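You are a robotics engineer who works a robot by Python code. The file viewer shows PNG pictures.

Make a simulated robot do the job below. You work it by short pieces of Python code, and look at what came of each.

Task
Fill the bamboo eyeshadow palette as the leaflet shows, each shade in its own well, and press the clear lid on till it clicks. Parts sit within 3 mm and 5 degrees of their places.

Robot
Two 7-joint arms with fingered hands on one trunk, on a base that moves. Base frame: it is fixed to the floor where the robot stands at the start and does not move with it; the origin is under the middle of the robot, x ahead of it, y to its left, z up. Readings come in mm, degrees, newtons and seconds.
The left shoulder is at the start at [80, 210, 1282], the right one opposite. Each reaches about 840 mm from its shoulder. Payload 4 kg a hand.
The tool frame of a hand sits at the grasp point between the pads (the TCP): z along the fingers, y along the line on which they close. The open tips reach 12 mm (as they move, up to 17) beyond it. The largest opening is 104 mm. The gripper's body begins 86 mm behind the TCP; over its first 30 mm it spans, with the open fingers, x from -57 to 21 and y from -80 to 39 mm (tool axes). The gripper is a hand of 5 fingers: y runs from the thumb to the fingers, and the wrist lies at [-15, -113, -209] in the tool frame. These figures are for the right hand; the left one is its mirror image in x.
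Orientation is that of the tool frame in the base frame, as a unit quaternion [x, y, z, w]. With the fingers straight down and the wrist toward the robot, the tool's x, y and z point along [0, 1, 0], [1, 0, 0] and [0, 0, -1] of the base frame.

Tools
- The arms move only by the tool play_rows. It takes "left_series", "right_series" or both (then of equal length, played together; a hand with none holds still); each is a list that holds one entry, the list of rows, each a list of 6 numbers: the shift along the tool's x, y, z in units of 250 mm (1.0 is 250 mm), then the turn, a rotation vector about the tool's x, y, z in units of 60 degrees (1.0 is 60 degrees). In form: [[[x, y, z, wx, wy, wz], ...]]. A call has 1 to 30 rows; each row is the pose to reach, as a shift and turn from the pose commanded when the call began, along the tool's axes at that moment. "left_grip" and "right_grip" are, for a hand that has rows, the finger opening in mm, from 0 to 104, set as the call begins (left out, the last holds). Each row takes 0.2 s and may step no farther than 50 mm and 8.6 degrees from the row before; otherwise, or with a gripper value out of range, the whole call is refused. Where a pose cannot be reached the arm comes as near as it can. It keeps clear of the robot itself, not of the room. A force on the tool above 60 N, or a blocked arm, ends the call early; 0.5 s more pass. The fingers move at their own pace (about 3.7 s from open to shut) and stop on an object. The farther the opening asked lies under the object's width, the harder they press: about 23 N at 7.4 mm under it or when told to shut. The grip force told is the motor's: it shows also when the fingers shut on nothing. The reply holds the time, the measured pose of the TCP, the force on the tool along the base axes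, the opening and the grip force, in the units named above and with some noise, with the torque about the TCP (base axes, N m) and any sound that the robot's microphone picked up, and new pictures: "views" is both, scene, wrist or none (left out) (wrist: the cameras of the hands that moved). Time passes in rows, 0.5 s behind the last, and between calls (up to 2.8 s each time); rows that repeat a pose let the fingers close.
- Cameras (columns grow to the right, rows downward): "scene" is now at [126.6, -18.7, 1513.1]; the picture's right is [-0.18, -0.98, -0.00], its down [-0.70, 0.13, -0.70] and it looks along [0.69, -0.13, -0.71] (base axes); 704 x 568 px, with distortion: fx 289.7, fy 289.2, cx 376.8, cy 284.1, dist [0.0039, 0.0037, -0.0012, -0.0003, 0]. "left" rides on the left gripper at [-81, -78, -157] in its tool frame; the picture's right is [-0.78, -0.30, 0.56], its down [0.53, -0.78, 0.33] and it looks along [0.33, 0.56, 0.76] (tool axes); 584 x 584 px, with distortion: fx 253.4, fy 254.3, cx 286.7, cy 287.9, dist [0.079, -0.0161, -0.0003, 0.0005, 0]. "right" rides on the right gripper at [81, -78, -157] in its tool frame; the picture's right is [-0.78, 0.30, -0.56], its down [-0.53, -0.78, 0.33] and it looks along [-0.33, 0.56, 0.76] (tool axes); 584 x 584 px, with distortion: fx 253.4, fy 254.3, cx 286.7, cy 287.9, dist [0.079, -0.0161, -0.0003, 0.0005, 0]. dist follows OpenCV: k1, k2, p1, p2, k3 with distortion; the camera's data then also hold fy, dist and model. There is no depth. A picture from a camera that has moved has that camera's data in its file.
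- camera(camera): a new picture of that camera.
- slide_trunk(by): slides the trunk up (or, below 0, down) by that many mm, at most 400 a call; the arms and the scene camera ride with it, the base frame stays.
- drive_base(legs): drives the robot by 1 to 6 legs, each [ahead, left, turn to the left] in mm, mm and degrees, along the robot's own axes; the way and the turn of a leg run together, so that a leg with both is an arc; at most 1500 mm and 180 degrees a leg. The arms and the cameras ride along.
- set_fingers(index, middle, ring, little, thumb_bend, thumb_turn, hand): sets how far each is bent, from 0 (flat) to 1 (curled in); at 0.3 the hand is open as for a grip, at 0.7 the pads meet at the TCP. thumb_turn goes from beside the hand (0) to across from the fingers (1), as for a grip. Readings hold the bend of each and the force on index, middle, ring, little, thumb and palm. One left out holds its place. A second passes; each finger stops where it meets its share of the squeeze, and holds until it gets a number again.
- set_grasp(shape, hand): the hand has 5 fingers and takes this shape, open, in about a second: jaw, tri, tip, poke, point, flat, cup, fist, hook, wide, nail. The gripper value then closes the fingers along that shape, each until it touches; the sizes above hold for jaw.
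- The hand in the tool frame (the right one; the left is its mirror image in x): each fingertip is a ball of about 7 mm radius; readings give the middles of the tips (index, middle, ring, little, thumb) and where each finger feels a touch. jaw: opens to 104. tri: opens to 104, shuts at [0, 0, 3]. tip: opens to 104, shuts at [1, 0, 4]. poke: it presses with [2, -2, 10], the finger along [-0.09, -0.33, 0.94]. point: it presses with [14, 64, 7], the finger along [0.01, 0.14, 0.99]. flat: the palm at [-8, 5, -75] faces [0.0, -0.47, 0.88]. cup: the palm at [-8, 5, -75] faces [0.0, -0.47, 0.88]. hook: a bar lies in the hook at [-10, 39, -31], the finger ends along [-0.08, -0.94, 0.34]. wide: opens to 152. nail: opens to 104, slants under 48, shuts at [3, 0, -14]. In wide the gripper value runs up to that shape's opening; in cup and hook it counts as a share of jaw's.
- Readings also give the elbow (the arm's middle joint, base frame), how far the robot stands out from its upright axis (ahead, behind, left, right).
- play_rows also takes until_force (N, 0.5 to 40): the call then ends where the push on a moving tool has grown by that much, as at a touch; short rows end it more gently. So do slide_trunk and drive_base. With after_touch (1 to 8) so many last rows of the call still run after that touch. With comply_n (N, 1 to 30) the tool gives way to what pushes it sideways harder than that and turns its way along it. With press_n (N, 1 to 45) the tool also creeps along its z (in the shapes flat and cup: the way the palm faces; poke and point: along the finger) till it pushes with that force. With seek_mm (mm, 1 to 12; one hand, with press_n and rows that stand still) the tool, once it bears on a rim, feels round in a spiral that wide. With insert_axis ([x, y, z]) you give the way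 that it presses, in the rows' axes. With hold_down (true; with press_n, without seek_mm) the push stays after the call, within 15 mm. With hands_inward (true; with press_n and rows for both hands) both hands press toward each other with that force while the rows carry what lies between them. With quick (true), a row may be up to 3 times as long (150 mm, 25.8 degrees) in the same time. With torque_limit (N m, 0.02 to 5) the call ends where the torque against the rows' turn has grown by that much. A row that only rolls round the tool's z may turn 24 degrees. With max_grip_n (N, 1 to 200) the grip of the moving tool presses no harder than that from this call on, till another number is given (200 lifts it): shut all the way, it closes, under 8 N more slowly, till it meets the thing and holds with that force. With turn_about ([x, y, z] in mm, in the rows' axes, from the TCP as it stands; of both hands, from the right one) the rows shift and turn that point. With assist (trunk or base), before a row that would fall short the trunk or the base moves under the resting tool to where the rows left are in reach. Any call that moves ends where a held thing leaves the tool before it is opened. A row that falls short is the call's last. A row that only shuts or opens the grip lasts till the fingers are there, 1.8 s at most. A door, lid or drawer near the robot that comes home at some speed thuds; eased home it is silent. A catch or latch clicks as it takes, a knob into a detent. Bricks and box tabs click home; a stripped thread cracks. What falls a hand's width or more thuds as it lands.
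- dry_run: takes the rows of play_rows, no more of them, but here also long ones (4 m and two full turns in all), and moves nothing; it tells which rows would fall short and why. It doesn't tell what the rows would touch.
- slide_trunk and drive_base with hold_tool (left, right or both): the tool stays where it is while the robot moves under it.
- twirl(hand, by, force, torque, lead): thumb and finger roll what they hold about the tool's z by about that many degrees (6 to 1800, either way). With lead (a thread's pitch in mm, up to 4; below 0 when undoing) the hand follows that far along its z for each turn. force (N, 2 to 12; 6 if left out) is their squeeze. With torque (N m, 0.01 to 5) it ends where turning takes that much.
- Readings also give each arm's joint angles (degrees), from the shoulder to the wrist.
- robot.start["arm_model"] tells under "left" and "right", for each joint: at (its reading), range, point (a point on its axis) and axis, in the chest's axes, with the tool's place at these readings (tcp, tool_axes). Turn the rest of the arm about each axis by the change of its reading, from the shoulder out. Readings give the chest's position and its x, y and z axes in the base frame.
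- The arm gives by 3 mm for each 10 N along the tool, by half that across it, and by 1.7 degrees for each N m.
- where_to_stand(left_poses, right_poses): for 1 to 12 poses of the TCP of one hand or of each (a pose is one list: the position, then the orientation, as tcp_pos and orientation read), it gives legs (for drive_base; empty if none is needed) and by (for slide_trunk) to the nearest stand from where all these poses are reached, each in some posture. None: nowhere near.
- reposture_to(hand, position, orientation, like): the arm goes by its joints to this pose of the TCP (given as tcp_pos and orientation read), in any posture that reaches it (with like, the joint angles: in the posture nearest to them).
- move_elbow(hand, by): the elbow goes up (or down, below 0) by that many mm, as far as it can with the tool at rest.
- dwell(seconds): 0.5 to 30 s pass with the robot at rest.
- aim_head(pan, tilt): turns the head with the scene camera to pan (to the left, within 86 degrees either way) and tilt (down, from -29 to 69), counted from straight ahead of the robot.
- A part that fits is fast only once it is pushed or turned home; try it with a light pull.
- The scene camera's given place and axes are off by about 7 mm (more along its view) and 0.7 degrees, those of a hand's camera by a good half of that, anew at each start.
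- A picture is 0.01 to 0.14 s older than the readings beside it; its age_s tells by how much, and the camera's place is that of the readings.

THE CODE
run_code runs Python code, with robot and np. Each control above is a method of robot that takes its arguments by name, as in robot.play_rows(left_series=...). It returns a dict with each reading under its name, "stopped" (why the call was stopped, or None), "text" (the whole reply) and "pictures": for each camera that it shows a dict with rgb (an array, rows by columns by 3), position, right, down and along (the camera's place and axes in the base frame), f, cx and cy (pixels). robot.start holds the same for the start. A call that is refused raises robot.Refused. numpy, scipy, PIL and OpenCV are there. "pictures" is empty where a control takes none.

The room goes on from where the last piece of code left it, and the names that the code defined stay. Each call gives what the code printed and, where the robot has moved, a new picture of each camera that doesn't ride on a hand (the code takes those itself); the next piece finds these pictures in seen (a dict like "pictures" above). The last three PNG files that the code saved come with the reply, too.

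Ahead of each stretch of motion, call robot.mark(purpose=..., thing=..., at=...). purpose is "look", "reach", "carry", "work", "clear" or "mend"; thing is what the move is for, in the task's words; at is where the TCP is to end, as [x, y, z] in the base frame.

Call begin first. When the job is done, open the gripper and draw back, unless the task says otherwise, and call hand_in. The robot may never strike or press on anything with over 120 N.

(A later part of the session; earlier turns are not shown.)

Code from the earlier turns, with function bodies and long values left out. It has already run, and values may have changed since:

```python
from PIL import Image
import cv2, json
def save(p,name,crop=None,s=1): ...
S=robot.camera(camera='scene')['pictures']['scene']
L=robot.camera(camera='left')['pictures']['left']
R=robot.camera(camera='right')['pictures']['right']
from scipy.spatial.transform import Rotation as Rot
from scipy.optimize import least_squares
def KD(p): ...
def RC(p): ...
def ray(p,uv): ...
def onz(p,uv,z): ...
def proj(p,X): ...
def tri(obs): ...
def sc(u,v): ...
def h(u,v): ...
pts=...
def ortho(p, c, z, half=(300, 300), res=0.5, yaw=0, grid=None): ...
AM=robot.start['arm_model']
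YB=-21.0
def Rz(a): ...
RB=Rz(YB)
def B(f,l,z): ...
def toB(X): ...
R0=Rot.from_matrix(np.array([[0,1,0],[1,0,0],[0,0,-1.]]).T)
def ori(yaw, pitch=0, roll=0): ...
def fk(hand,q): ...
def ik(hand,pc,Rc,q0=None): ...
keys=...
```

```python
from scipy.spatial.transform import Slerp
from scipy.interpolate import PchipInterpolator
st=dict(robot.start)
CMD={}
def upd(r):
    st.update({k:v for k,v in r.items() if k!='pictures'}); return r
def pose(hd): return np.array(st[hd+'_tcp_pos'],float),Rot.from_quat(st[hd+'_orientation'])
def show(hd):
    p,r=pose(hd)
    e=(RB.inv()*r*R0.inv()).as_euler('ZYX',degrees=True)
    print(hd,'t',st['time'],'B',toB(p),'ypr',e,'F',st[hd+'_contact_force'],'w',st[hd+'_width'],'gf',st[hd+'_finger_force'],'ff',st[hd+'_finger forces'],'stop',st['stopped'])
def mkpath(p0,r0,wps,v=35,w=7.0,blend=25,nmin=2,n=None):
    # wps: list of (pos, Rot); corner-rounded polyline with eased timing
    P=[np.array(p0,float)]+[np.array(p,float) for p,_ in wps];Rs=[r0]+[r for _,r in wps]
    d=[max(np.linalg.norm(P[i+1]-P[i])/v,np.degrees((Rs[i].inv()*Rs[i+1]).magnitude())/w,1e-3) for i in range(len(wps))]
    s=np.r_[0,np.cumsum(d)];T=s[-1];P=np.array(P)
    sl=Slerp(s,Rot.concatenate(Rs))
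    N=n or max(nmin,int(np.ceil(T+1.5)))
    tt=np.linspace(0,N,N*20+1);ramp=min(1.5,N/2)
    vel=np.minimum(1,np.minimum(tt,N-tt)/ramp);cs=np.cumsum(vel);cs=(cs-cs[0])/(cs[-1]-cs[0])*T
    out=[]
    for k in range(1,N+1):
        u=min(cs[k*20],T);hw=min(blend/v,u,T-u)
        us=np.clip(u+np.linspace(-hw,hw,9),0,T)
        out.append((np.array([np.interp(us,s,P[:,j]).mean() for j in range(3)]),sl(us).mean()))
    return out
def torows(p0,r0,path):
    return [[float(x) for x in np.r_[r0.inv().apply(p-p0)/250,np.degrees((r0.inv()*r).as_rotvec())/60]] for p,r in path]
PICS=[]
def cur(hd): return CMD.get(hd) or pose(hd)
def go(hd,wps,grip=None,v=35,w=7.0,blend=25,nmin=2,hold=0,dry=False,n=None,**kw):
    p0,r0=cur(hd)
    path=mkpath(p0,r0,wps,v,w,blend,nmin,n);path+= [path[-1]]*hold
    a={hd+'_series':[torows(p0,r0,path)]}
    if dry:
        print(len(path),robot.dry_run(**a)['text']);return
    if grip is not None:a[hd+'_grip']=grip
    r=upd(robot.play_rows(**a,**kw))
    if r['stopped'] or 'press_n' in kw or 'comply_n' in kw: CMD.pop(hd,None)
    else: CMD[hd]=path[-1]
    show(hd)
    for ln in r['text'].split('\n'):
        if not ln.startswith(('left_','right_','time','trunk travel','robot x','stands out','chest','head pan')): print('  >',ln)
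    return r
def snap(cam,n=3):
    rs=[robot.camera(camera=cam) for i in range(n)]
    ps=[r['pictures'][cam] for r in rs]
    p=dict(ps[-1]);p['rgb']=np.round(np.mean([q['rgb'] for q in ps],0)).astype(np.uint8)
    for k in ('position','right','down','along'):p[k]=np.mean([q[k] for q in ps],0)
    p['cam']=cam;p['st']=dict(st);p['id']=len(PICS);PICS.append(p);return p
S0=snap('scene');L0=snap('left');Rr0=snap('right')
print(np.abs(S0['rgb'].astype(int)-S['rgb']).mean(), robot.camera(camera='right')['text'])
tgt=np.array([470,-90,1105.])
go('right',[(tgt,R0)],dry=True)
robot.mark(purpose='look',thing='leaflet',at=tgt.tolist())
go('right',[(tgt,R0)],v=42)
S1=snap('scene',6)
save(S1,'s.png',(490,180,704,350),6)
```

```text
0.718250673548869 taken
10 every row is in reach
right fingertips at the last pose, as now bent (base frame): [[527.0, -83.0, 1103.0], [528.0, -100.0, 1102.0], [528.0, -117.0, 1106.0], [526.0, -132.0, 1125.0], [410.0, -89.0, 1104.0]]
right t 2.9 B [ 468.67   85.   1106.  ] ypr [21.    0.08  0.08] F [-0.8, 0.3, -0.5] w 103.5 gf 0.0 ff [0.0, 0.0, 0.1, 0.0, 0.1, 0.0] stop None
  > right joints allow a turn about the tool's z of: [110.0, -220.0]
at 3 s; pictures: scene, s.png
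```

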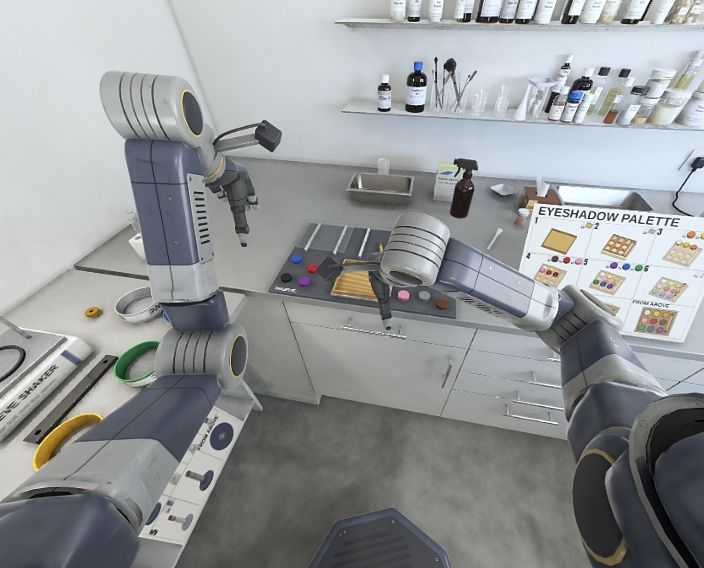

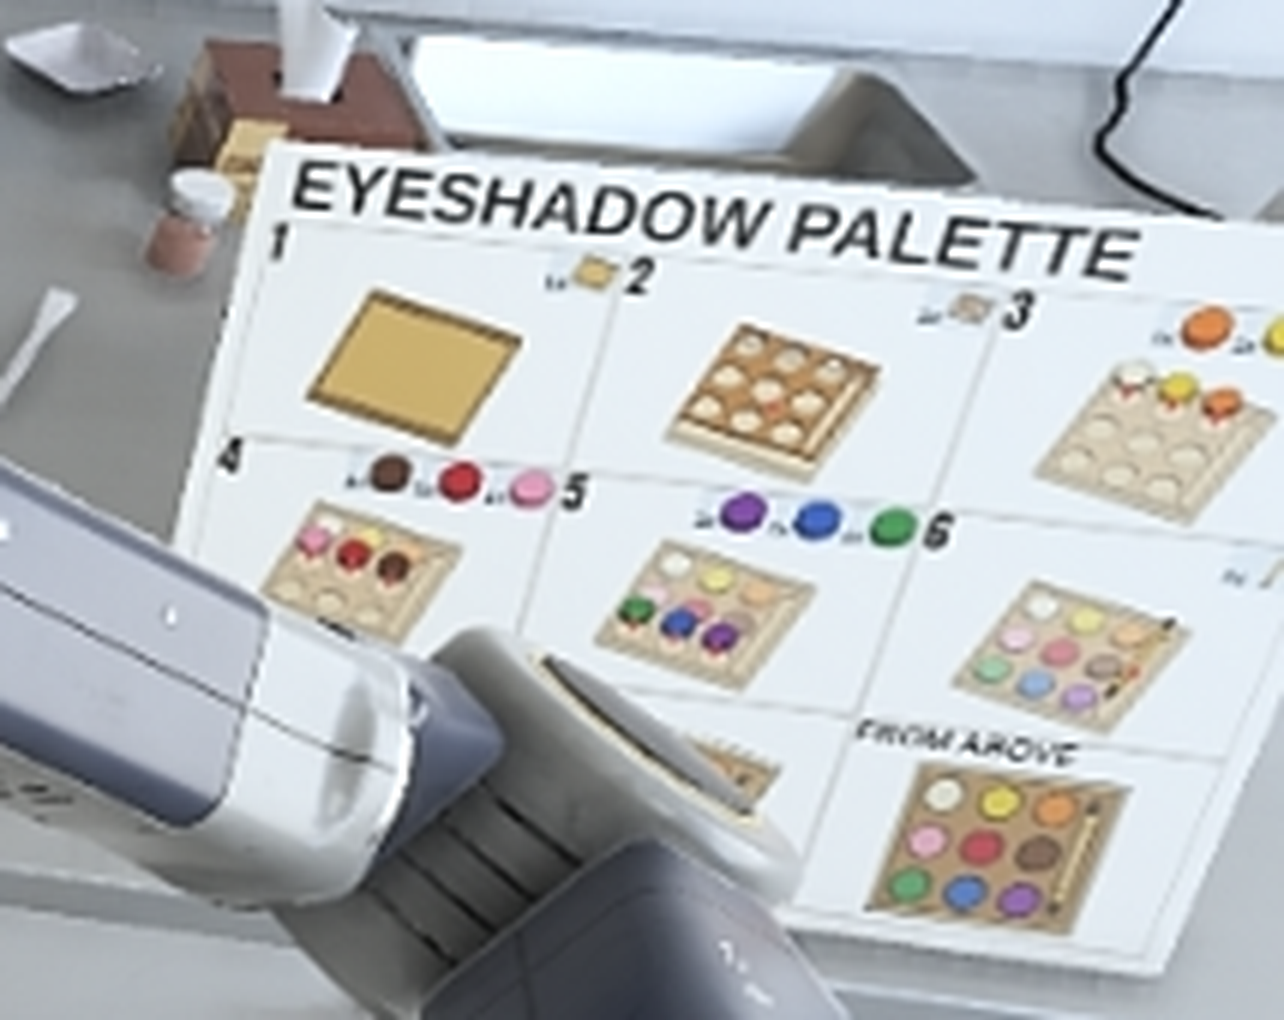

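```python
R1=snap('right')
robot.mark(purpose='reach',thing='palette insert',at=B(710,50,1175).tolist())
r=upd(robot.drive_base(legs=[[263,95,-21]]));print(r['text'])
r=upd(robot.slide_trunk(by=60));CMD.clear();print(r['text'])
S2=snap('scene');L2=snap('left');R2=snap('right')
save(L2,'l.png',s=2);save(R2,'r.png',s=2);save(R1,'r1.png',s=2)
```

```text
time: 5.6
left_tcp_pos: [883.8, -39.9, 1222.5]
left_orientation: [0.822, 0.569, 0.0, -0.002]
left_contact_force: [0.4, 1.1, 0.6]
left_moment: [-0.01, 0.0, -0.01]
left_width: 103.5
left_finger_force: 0.1
left_shape: jaw
left_bend: [0.3, 0.3, 0.3, 0.3, 0.3, 0.97]
left_finger forces: [0.0, 0.1, 0.0, 0.0, 0.1, 0.1]
left_fingertips: [[-6.0, 58.5, 3.6], [10.6, 59.0, 4.7], [27.8, 59.4, 0.1], [42.9, 57.4, -19.1], [-0.1, -59.5, 1.4]]
left_joint angles: [-5.7, 70.8, -4.0, 80.0, -1.4, -114.0, 7.2]
left_elbow: [669.2, 90.6, 1162.7]
right_tcp_pos: [682.9, -204.4, 1103.8]
right_orientation: [0.823, 0.569, 0.0, -0.002]
right_contact_force: [0.3, 0.2, -0.3]
right_moment: [0.04, 0.01, 0.0]
right_width: 103.5
right_finger_force: 0.2
right_shape: jaw
right_bend: [0.3, 0.3, 0.3, 0.3, 0.3, 0.97]
right_finger forces: [0.0, 0.0, 0.1, 0.0, 0.1, 0.1]
right_fingertips: [[6.1, 57.9, 2.5], [-11.1, 58.9, 4.4], [-28.6, 58.9, 0.7], [-43.0, 57.1, -19.2], [-0.1, -58.8, 2.7]]
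right_joint angles: [29.3, 68.8, -66.6, 113.9, 40.6, -105.5, 62.3]
right_elbow: [440.2, -404.7, 1164.8]
trunk travel left (down, up): [-657.0, 183.0]
robot x, y, heading: [271.8, 46.4, -20.6]
stands out: [676.0, 270.0, 280.0, 435.0]
chest position: [278.2, 41.9, 1283.5]
chest axes: [[0.9357, -0.3529, -0.0039], [0.3529, 0.9357, 0.0003], [0.0036, -0.0016, 1.0]]
head pan, tilt: [-10.6, 45.1]
time: 6.9
left_tcp_pos: [883.0, -39.3, 1282.1]
left_orientation: [0.822, 0.569, 0.0, -0.002]
left_contact_force: [0.0, 0.4, -0.1]
left_moment: [-0.02, 0.01, 0.0]
left_width: 103.5
left_finger_force: 0.1
left_shape: jaw
left_bend: [0.3, 0.3, 0.3, 0.3, 0.3, 0.97]
left_finger forces: [0.1, 0.0, 0.0, 0.1, 0.0, 0.1]
left_fingertips: [[-6.0, 58.5, 3.6], [10.6, 59.0, 4.7], [27.8, 59.4, 0.1], [42.9, 57.4, -19.1], [-0.1, -59.5, 1.4]]
left_joint angles: [-5.7, 70.7, -4.0, 80.0, -1.4, -113.9, 7.3]
left_elbow: [672.5, 90.1, 1222.9]
right_tcp_pos: [683.4, -204.1, 1164.4]
right_orientation: [0.823, 0.569, 0.0, -0.002]
right_contact_force: [0.2, 0.1, 0.5]
right_moment: [-0.02, 0.0, -0.01]
right_width: 103.5
right_finger_force: 0.0
right_shape: jaw
right_bend: [0.3, 0.3, 0.3, 0.3, 0.3, 0.97]
right_finger forces: [0.0, 0.1, 0.0, 0.1, 0.0, 0.0]
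right_fingertips: [[6.1, 57.9, 2.5], [-11.1, 58.9, 4.4], [-28.6, 58.9, 0.7], [-43.0, 57.1, -19.2], [-0.1, -58.8, 2.7]]
right_joint angles: [29.4, 68.9, -66.7, 113.8, 40.6, -105.4, 62.3]
right_elbow: [437.8, -404.7, 1227.7]
trunk travel left (down, up): [-717.0, 123.0]
robot x, y, heading: [271.8, 46.4, -20.6]
stands out: [676.0, 270.0, 280.0, 436.0]
chest position: [277.7, 43.3, 1342.2]
chest axes: [[0.9357, -0.3528, -0.0032], [0.3528, 0.9357, 0.0003], [0.0029, -0.0014, 1.0]]
head pan, tilt: [-10.6, 45.1]
at 7 s; pictures: scene, l.png, r.png, r1.png
```

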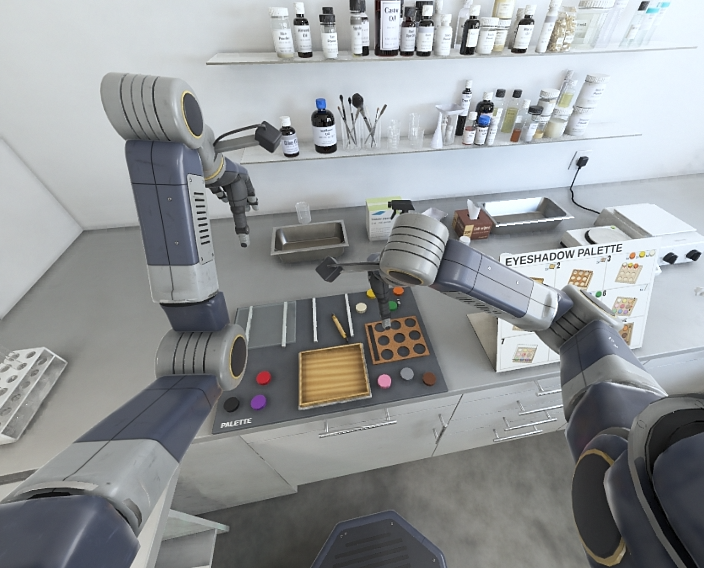

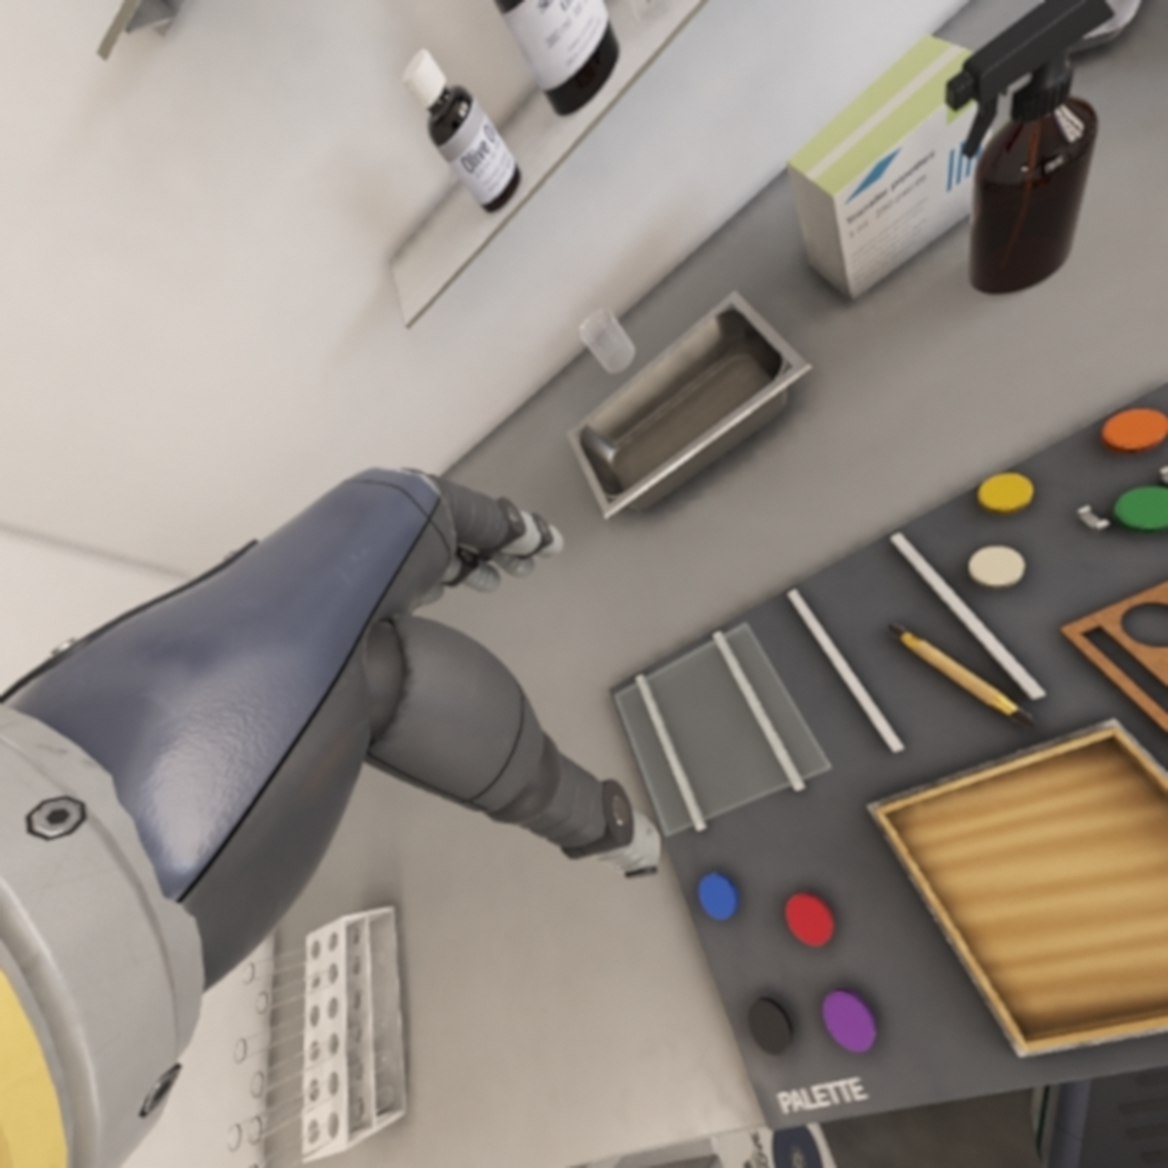

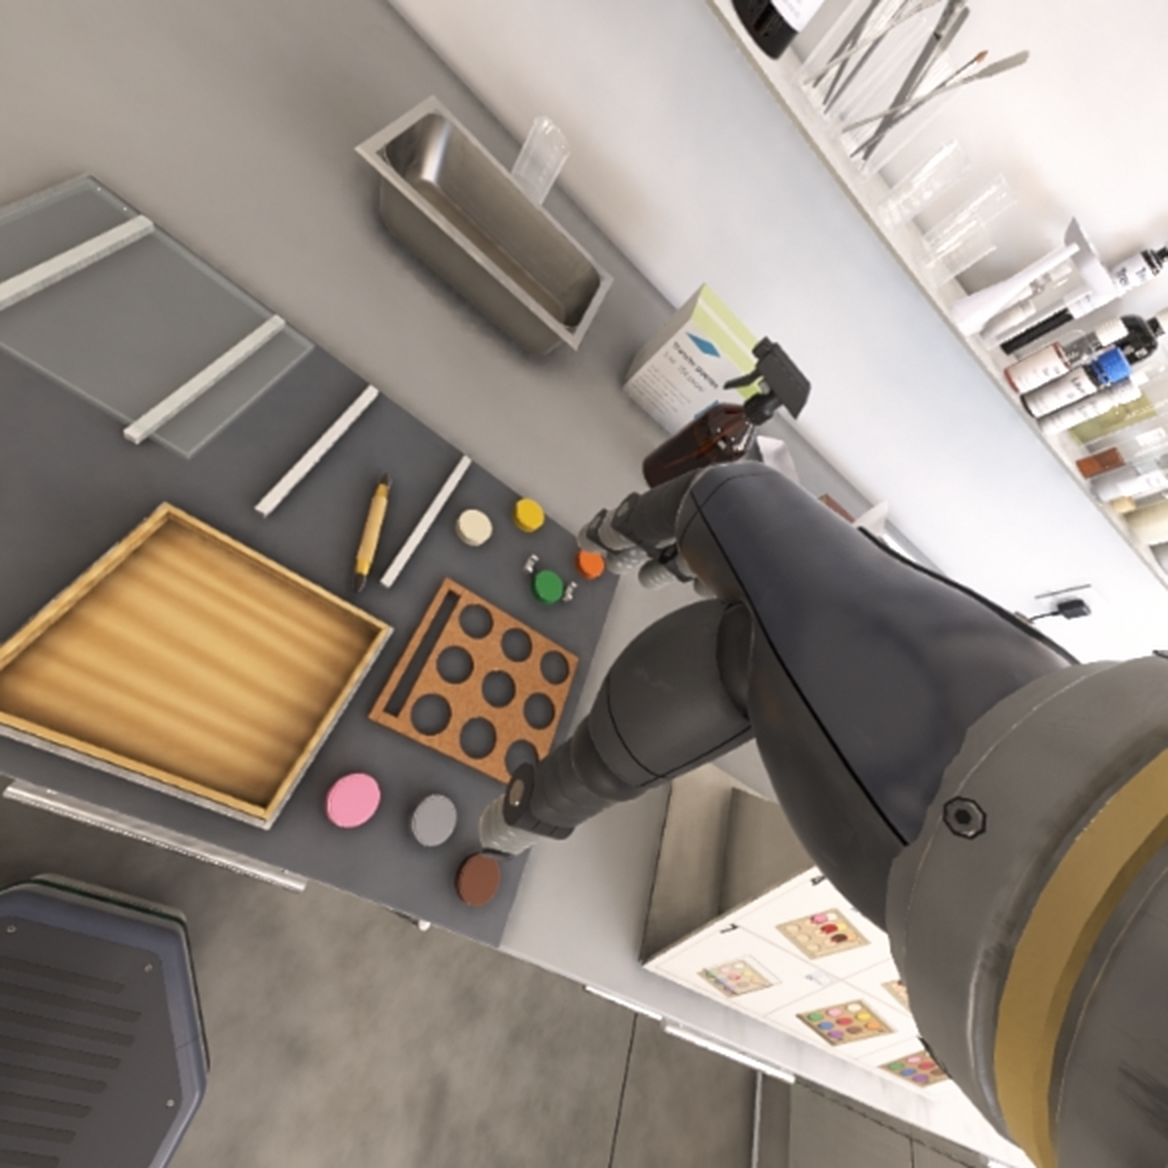

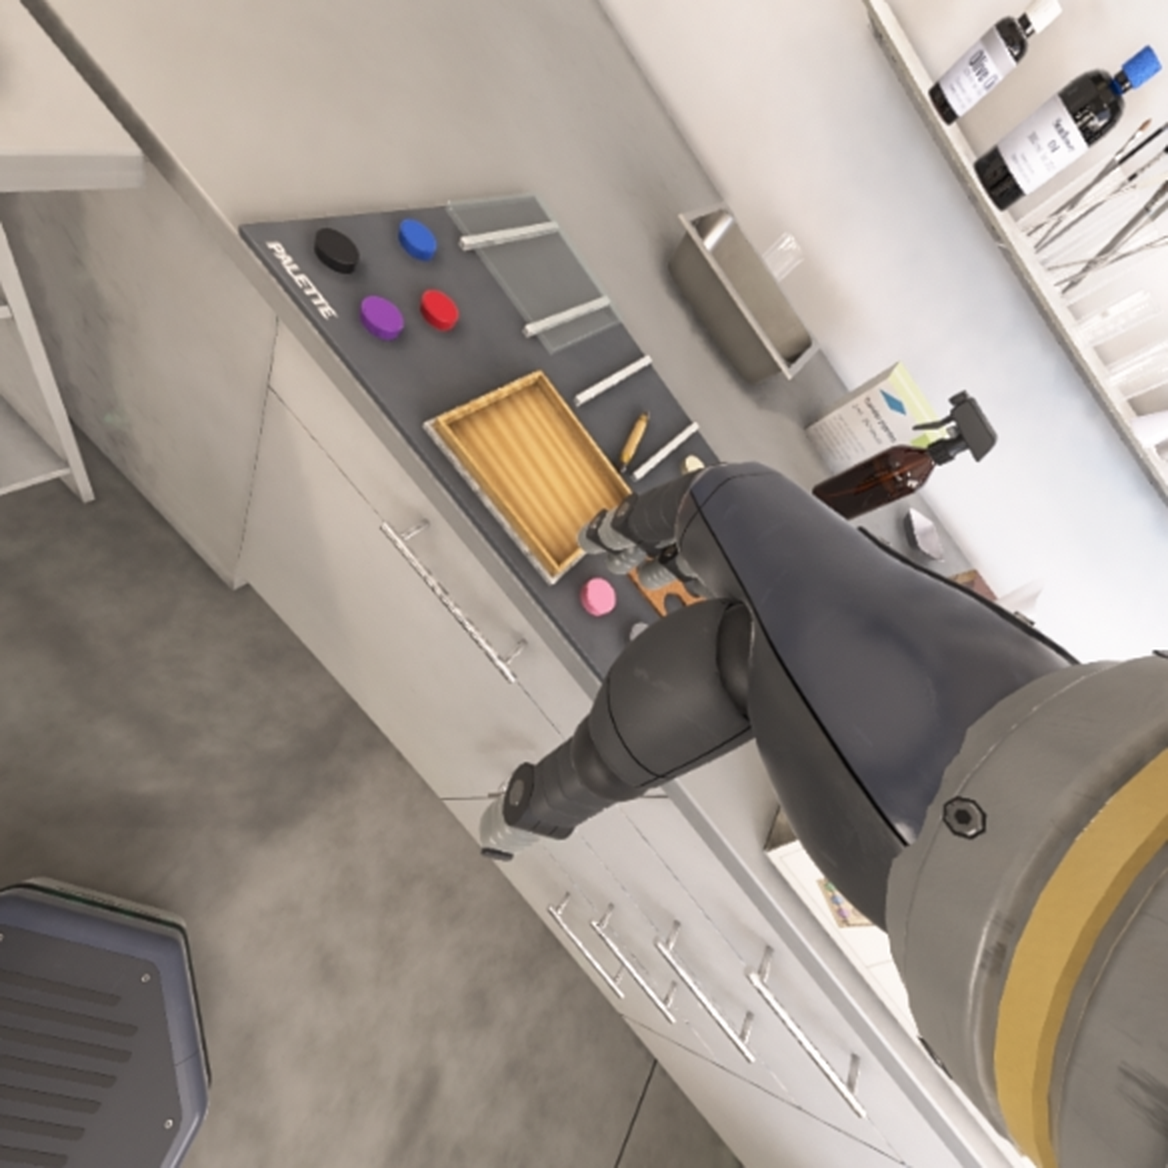

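```python
def ob(p,f,l,z,half=(150,100),res=.25,grid=None):
    im=np.ascontiguousarray(ortho(p,B(f,l,0),z,half,res,YB))
    if grid:
        H,W=im.shape[:2];ov=im.copy();ls=np.arange(np.ceil((l-half[0])/grid)*grid,l+half[0],grid);fs=np.arange(np.ceil((f-half[1])/grid)*grid,f+half[1],grid)
        for g in ls: cv2.line(ov,(int(round(W/2-(g-l)/res)),0),(int(round(W/2-(g-l)/res)),H),(0,255,255),1)
        for g in fs: cv2.line(ov,(0,int(round(H/2-(g-f)/res))),(W,int(round(H/2-(g-f)/res))),(0,255,255),1)
        im=cv2.addWeighted(im,.75,ov,.25,0)
        for g in ls: cv2.putText(im,str(int(g)),(int(W/2-(g-l)/res)+2,12),0,.4,(255,255,0),1)
        for g in fs: cv2.putText(im,str(int(g)),(2,int(H/2-(g-f)/res)-2),0,.4,(255,255,0),1)
    return im
def sv(im,n): Image.fromarray(im).save(n)
sv(ob(R2,800,170,922,(280,200),.4,20),'a.png')
sv(ob(L2,800,170,922,(280,200),.4,20),'b.png')
save(R2,'c.png',(100,220,320,470),5)
```

```text
at 7 s; pictures: a.png, b.png, c.png
```

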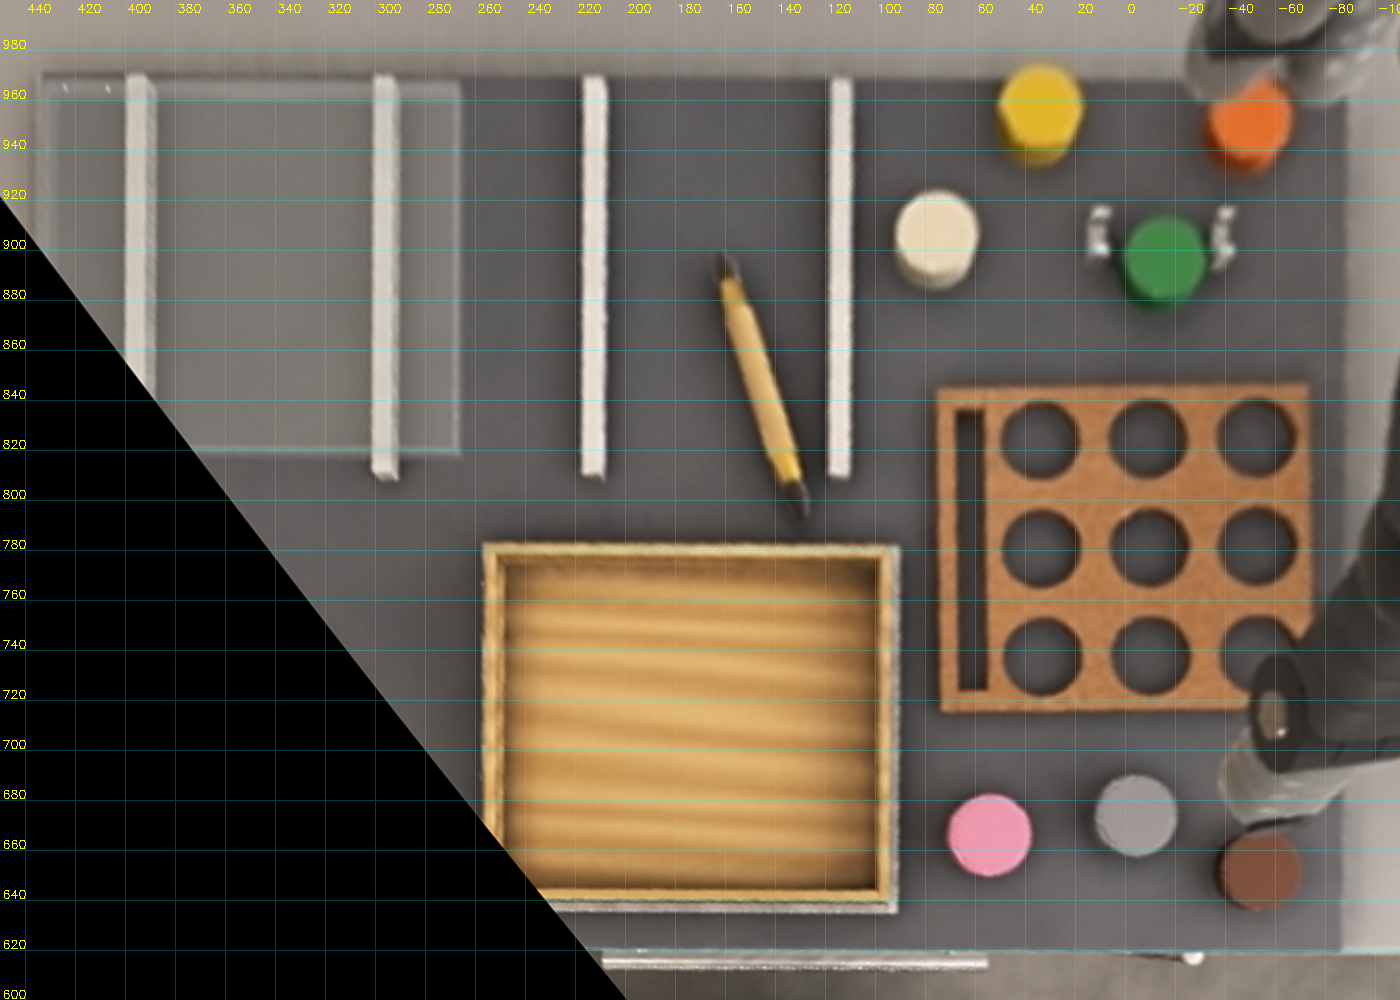

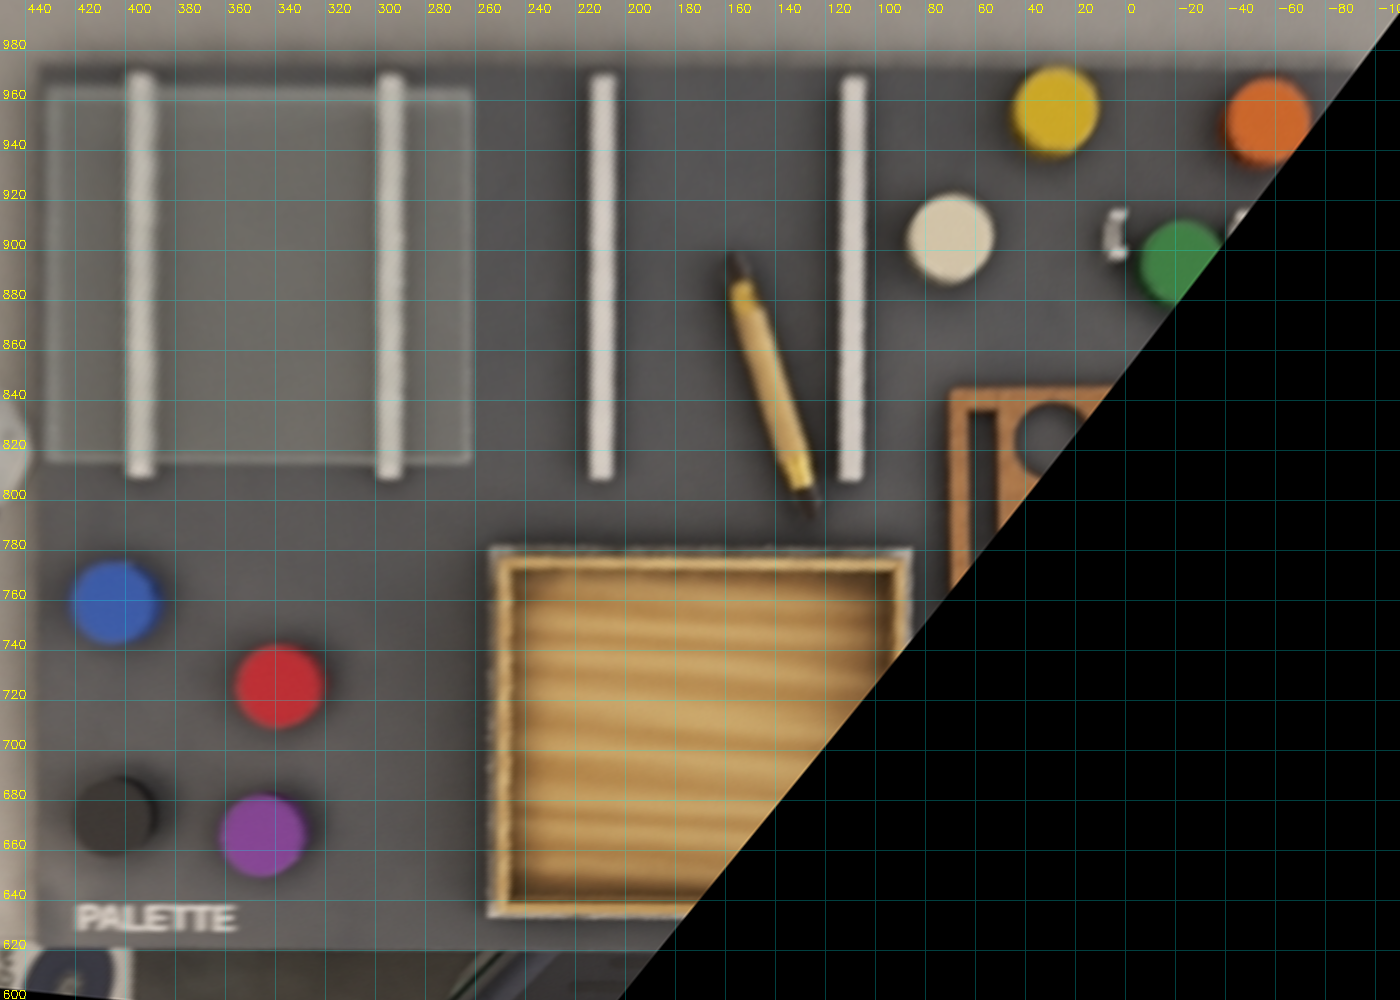

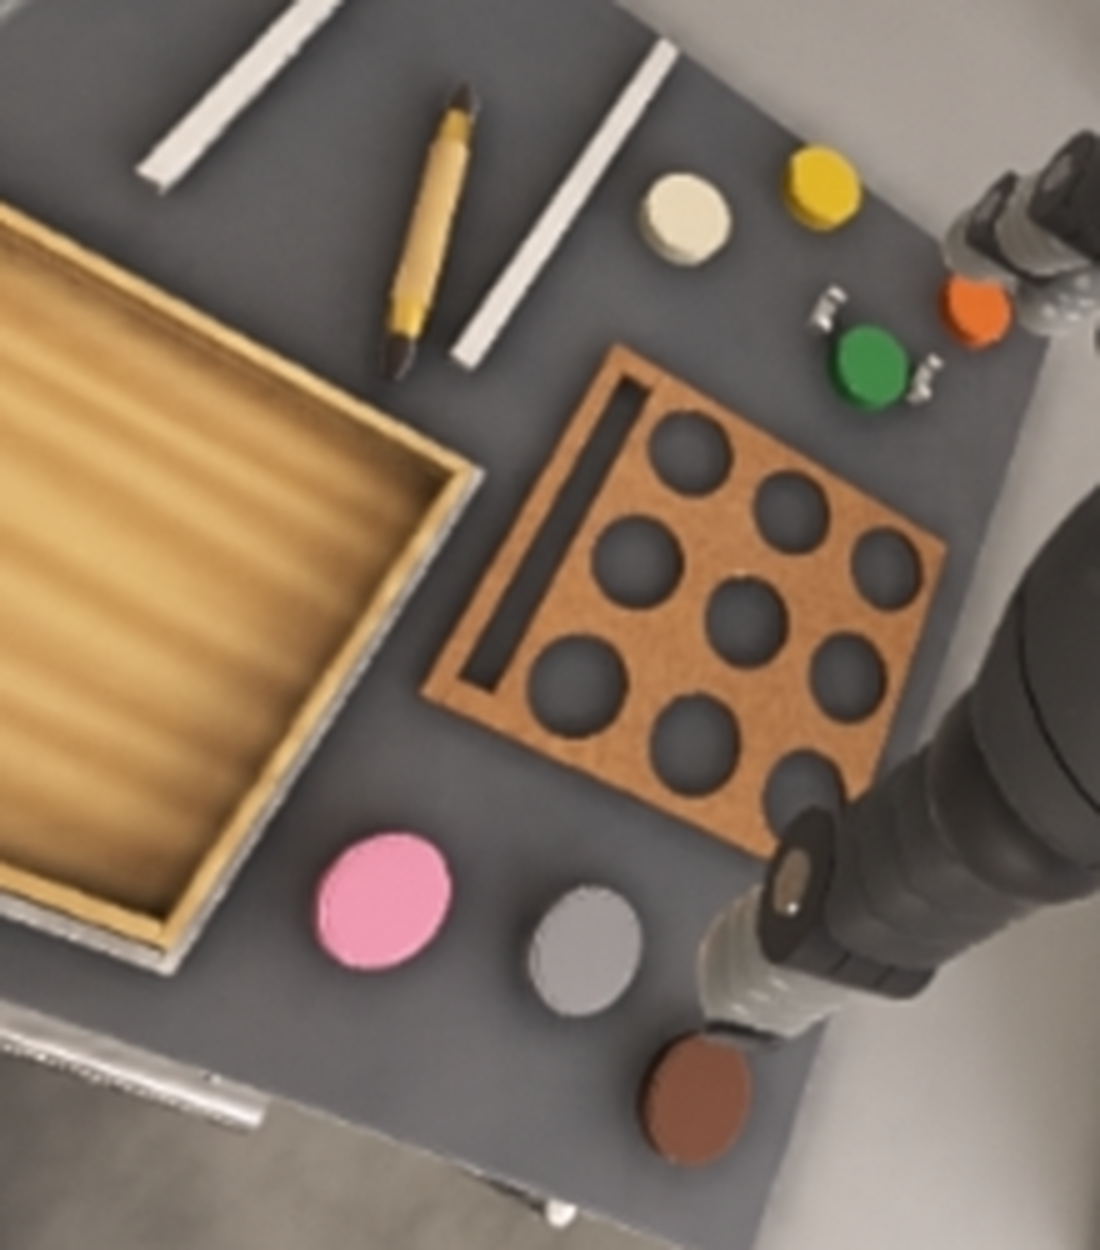

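```python
go('right',[(B(781,13,975),ori(-90))],dry=True)
def dry(hd,wps):
    p0,r0=cur(hd);print(robot.dry_run(**{hd+'_series':[torows(p0,r0,wps)]})['text'])
dry('right',[(B(781,13,975),ori(-90)),(B(781,13,912),ori(-90)),(B(781,13,970),ori(-90)),(B(760,60,980),ori(-30)),(B(740,110,980),ori(30)),(B(708,163,970),ori(90)),(B(708,163,915),ori(90))])
robot.mark(purpose='reach',thing='palette insert',at=B(781,13,915).tolist())
r=upd(robot.set_grasp(shape='nail',hand='right'));print(r['right_fingertips'],r['right_bend'],r['right_width'])
```

```text
15 every row is in reach
right fingertips at the last pose, as now bent (base frame): [[717.0, -324.0, 972.0], [701.0, -318.0, 971.0], [685.0, -312.0, 975.0], [671.0, -305.0, 994.0], [753.0, -212.0, 973.0]]
every row is in reach
right fingertips at the last pose, as now bent (base frame): [[733.0, -45.0, 912.0], [749.0, -50.0, 911.0], [765.0, -56.0, 915.0], [778.0, -63.0, 934.0], [697.0, -156.0, 913.0]]
[[0.0, 57.3, 3.0], [-8.8, -2.7, -44.8], [-25.4, -6.5, -49.5], [-36.0, -9.1, -55.5], [-0.1, -58.8, 2.7]] [0.31, 0.92, 0.92, 0.93, 0.33, 0.97] 98.9
at 8 s; pictures: scene
```

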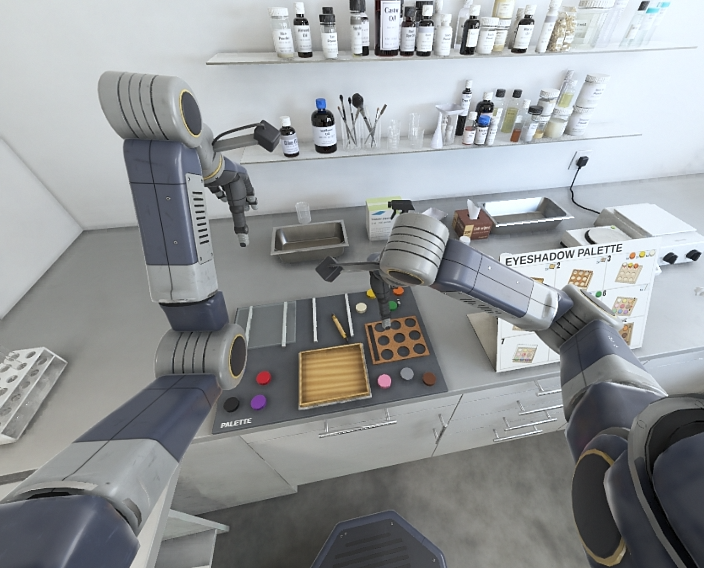

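```python
go('right',[(B(748,30,1060),ori(-45))],grip=42,v=30,w=7)
print(st['right_fingertips'],st['right_bend'],st['right_joint angles'])
R3=snap('right');S3=snap('scene');L3=snap('left')
go('right',[(B(781,13,955),ori(-90))],grip=26,v=30,w=7)
print(st['right_fingertips'],st['right_bend'],st['right_joint angles'])
R4=snap('right');S4=snap('scene');L4=snap('left')
save(R3,'a.png',s=2);save(R4,'b.png',s=2);save(L4,'c.png',s=2)
```

```text
right t 9.8 B [ 746.78   32.16 1060.  ] ypr [-45.1   -0.06  -0.25] F [-0.4, -0.1, -0.1] w 42.4 gf 0.0 ff [0.0, 0.1, 0.0, 0.1, 0.0, 0.1] stop None
  > right joints allow a turn about the tool's z of: [80.0, -250.0]
[[1.2, 28.7, -14.0], [-9.0, -3.7, -47.1], [-24.9, -7.4, -55.4], [-36.7, -7.7, -61.8], [1.8, -27.8, -15.4]] [0.63, 0.93, 0.95, 0.96, 0.41, 1.0] [18.5, 57.9, -73.7, 93.9, 19.1, -115.5, 97.3]
right t 11.7 B [780.85  13.42 955.6 ] ypr [-89.87  -0.13  -0.09] F [0.1, -0.4, 0.5] w 26.0 gf 0.2 ff [0.0, 0.0, 0.1, 0.1, 0.0, 0.1] stop None
  > right joints allow a turn about the tool's z of: [60.0, -130.0]
[[1.8, 19.8, -14.3], [-9.0, -3.7, -47.1], [-24.9, -7.4, -55.4], [-37.2, -8.8, -60.8], [2.0, -20.4, -14.5]] [0.71, 0.93, 0.95, 0.96, 0.5, 1.0] [2.9, 56.1, -66.5, 54.8, 22.3, -113.1, 131.0]
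at 12 s; pictures: scene, a.png, b.png, c.png
```

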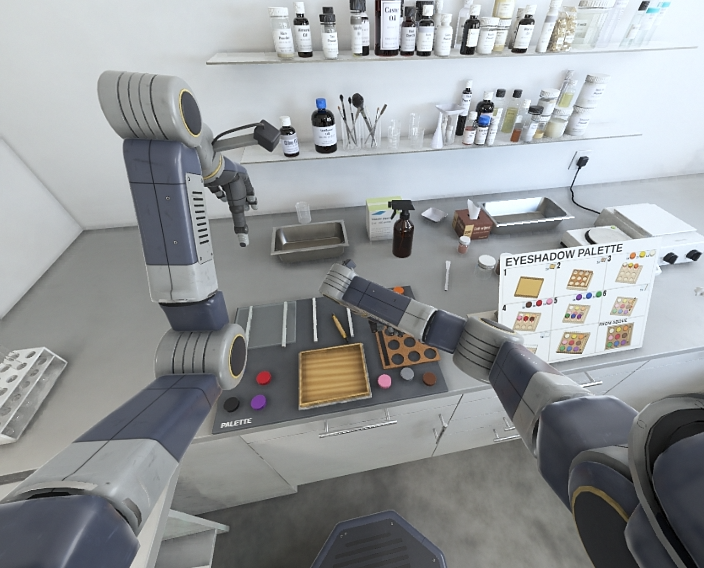

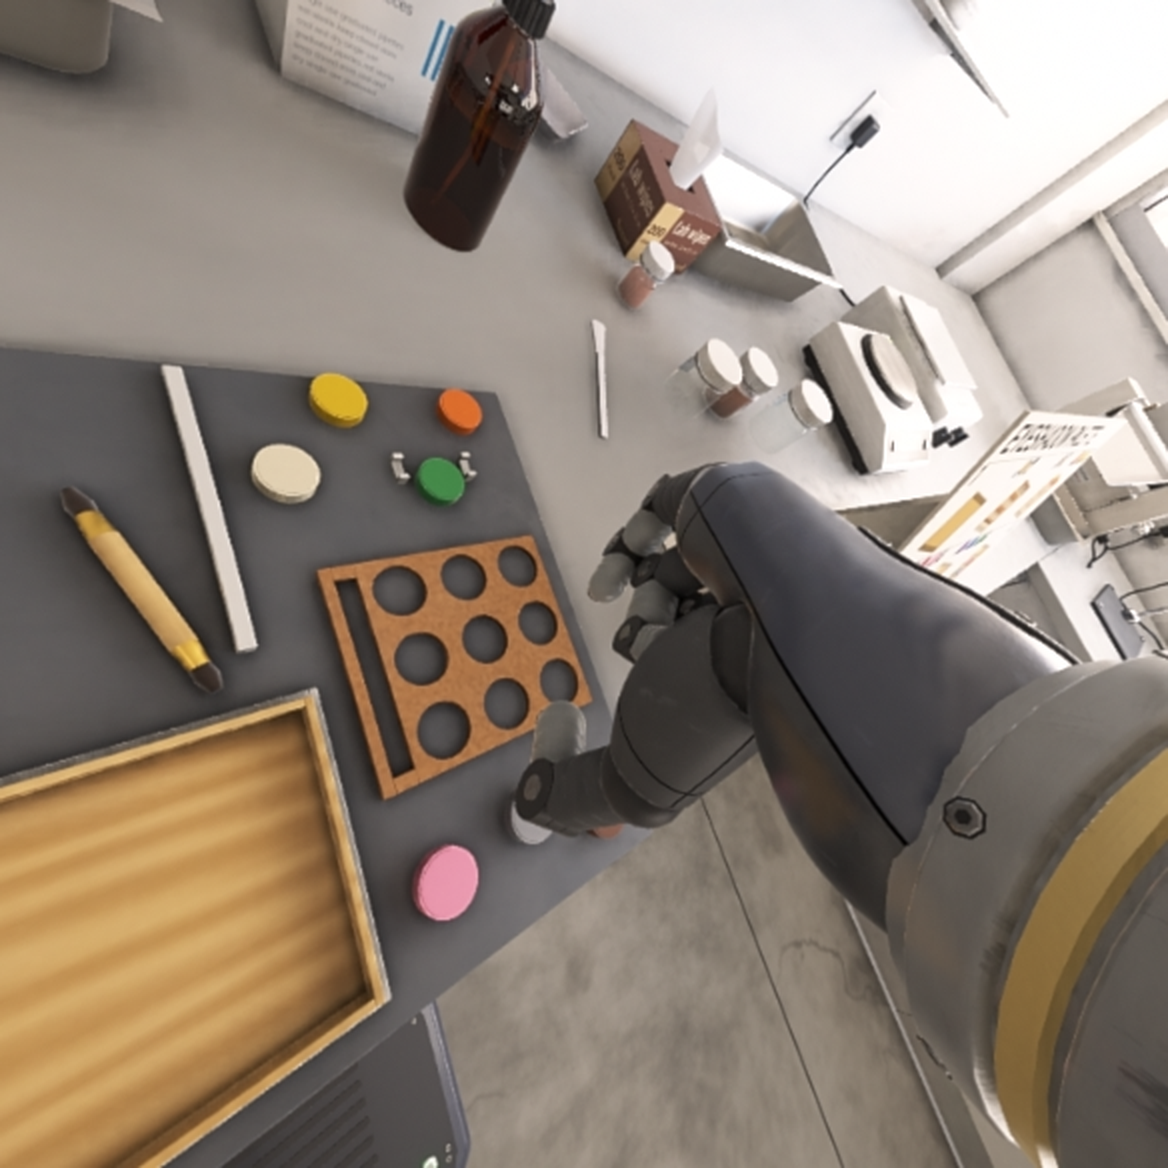

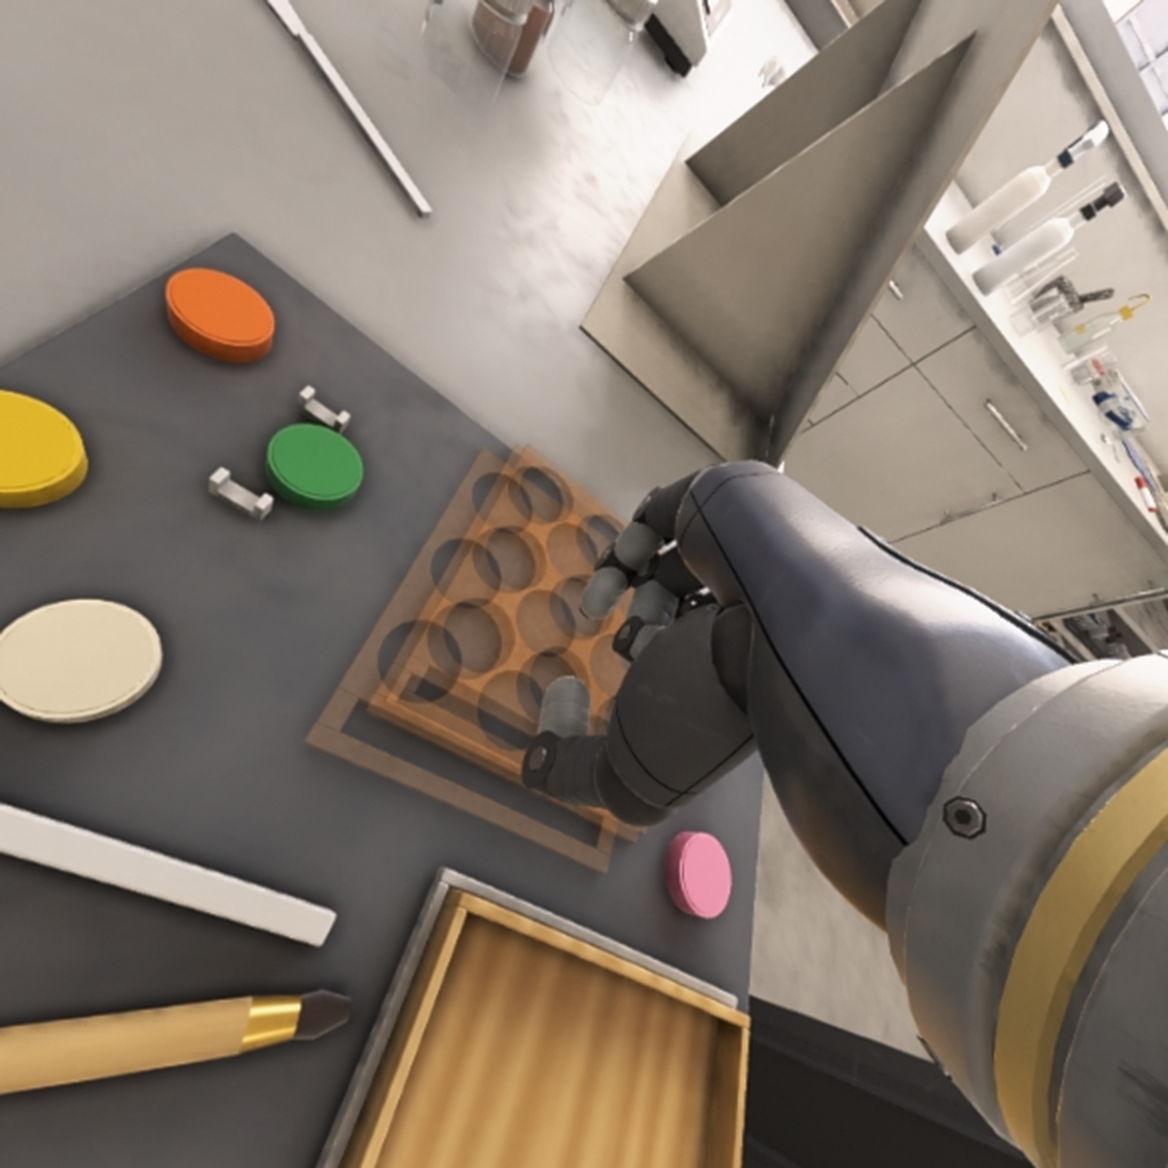

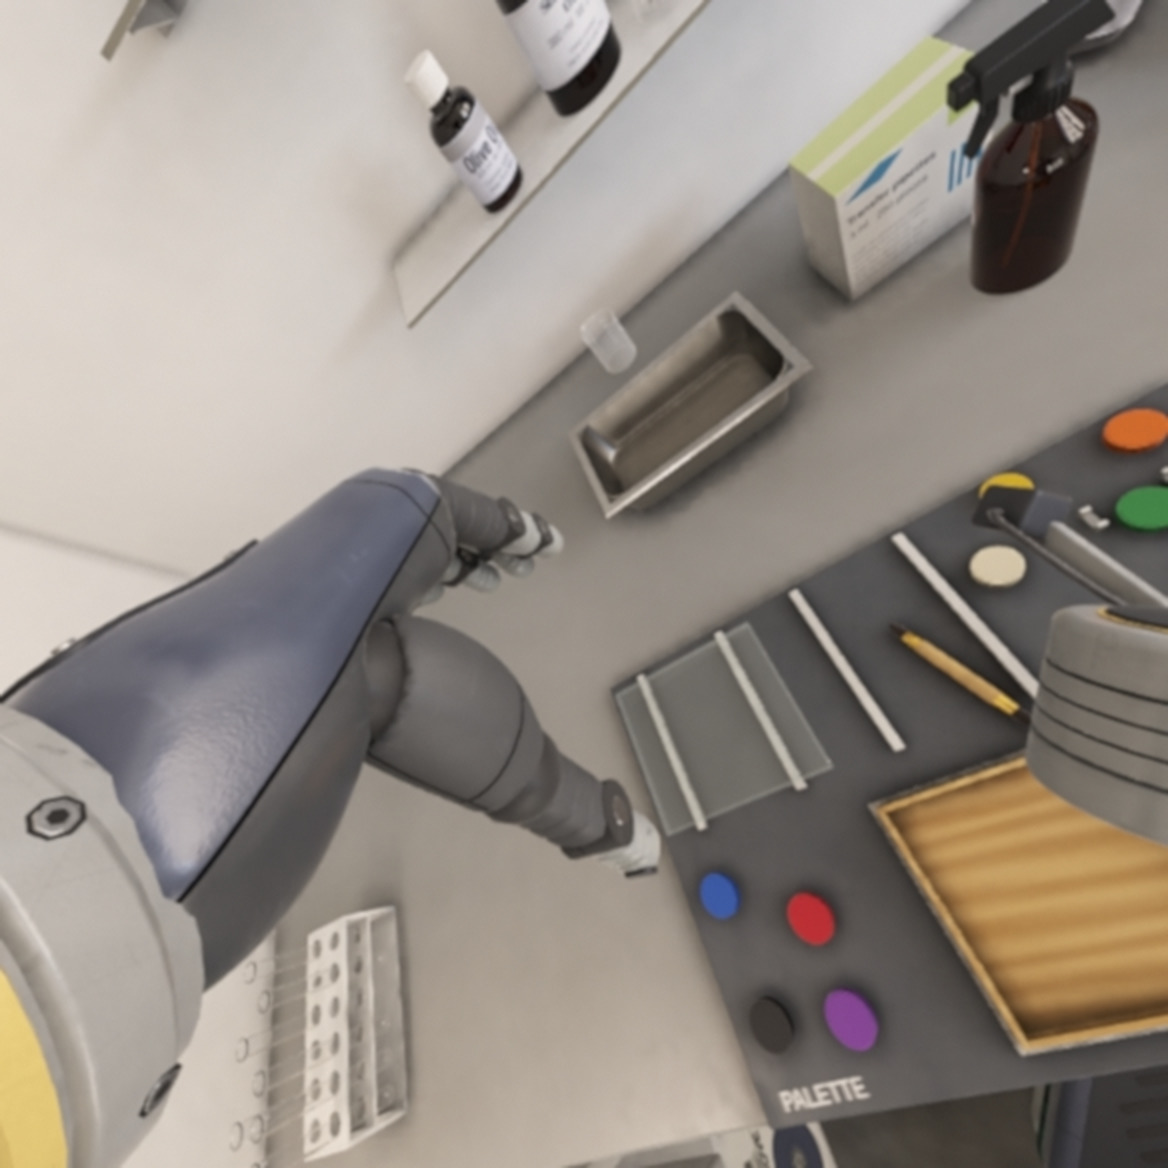

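```python
PICS[R4['id']]['bad']=True
a=robot.camera(camera='right')['pictures']['right']
R4=snap('right');S4=snap('scene')
print(np.abs(a['rgb'].astype(int)-R4['rgb']).max())
save(R4,'a.png',s=2)
sv(ob(R4,780,0,918,(130,130),.25,20),'b.png')
sv(ob(S4,780,0,918,(130,130),.25,20),'c.png')
```

```text
8
at 12 s; pictures: a.png, b.png, c.png
```

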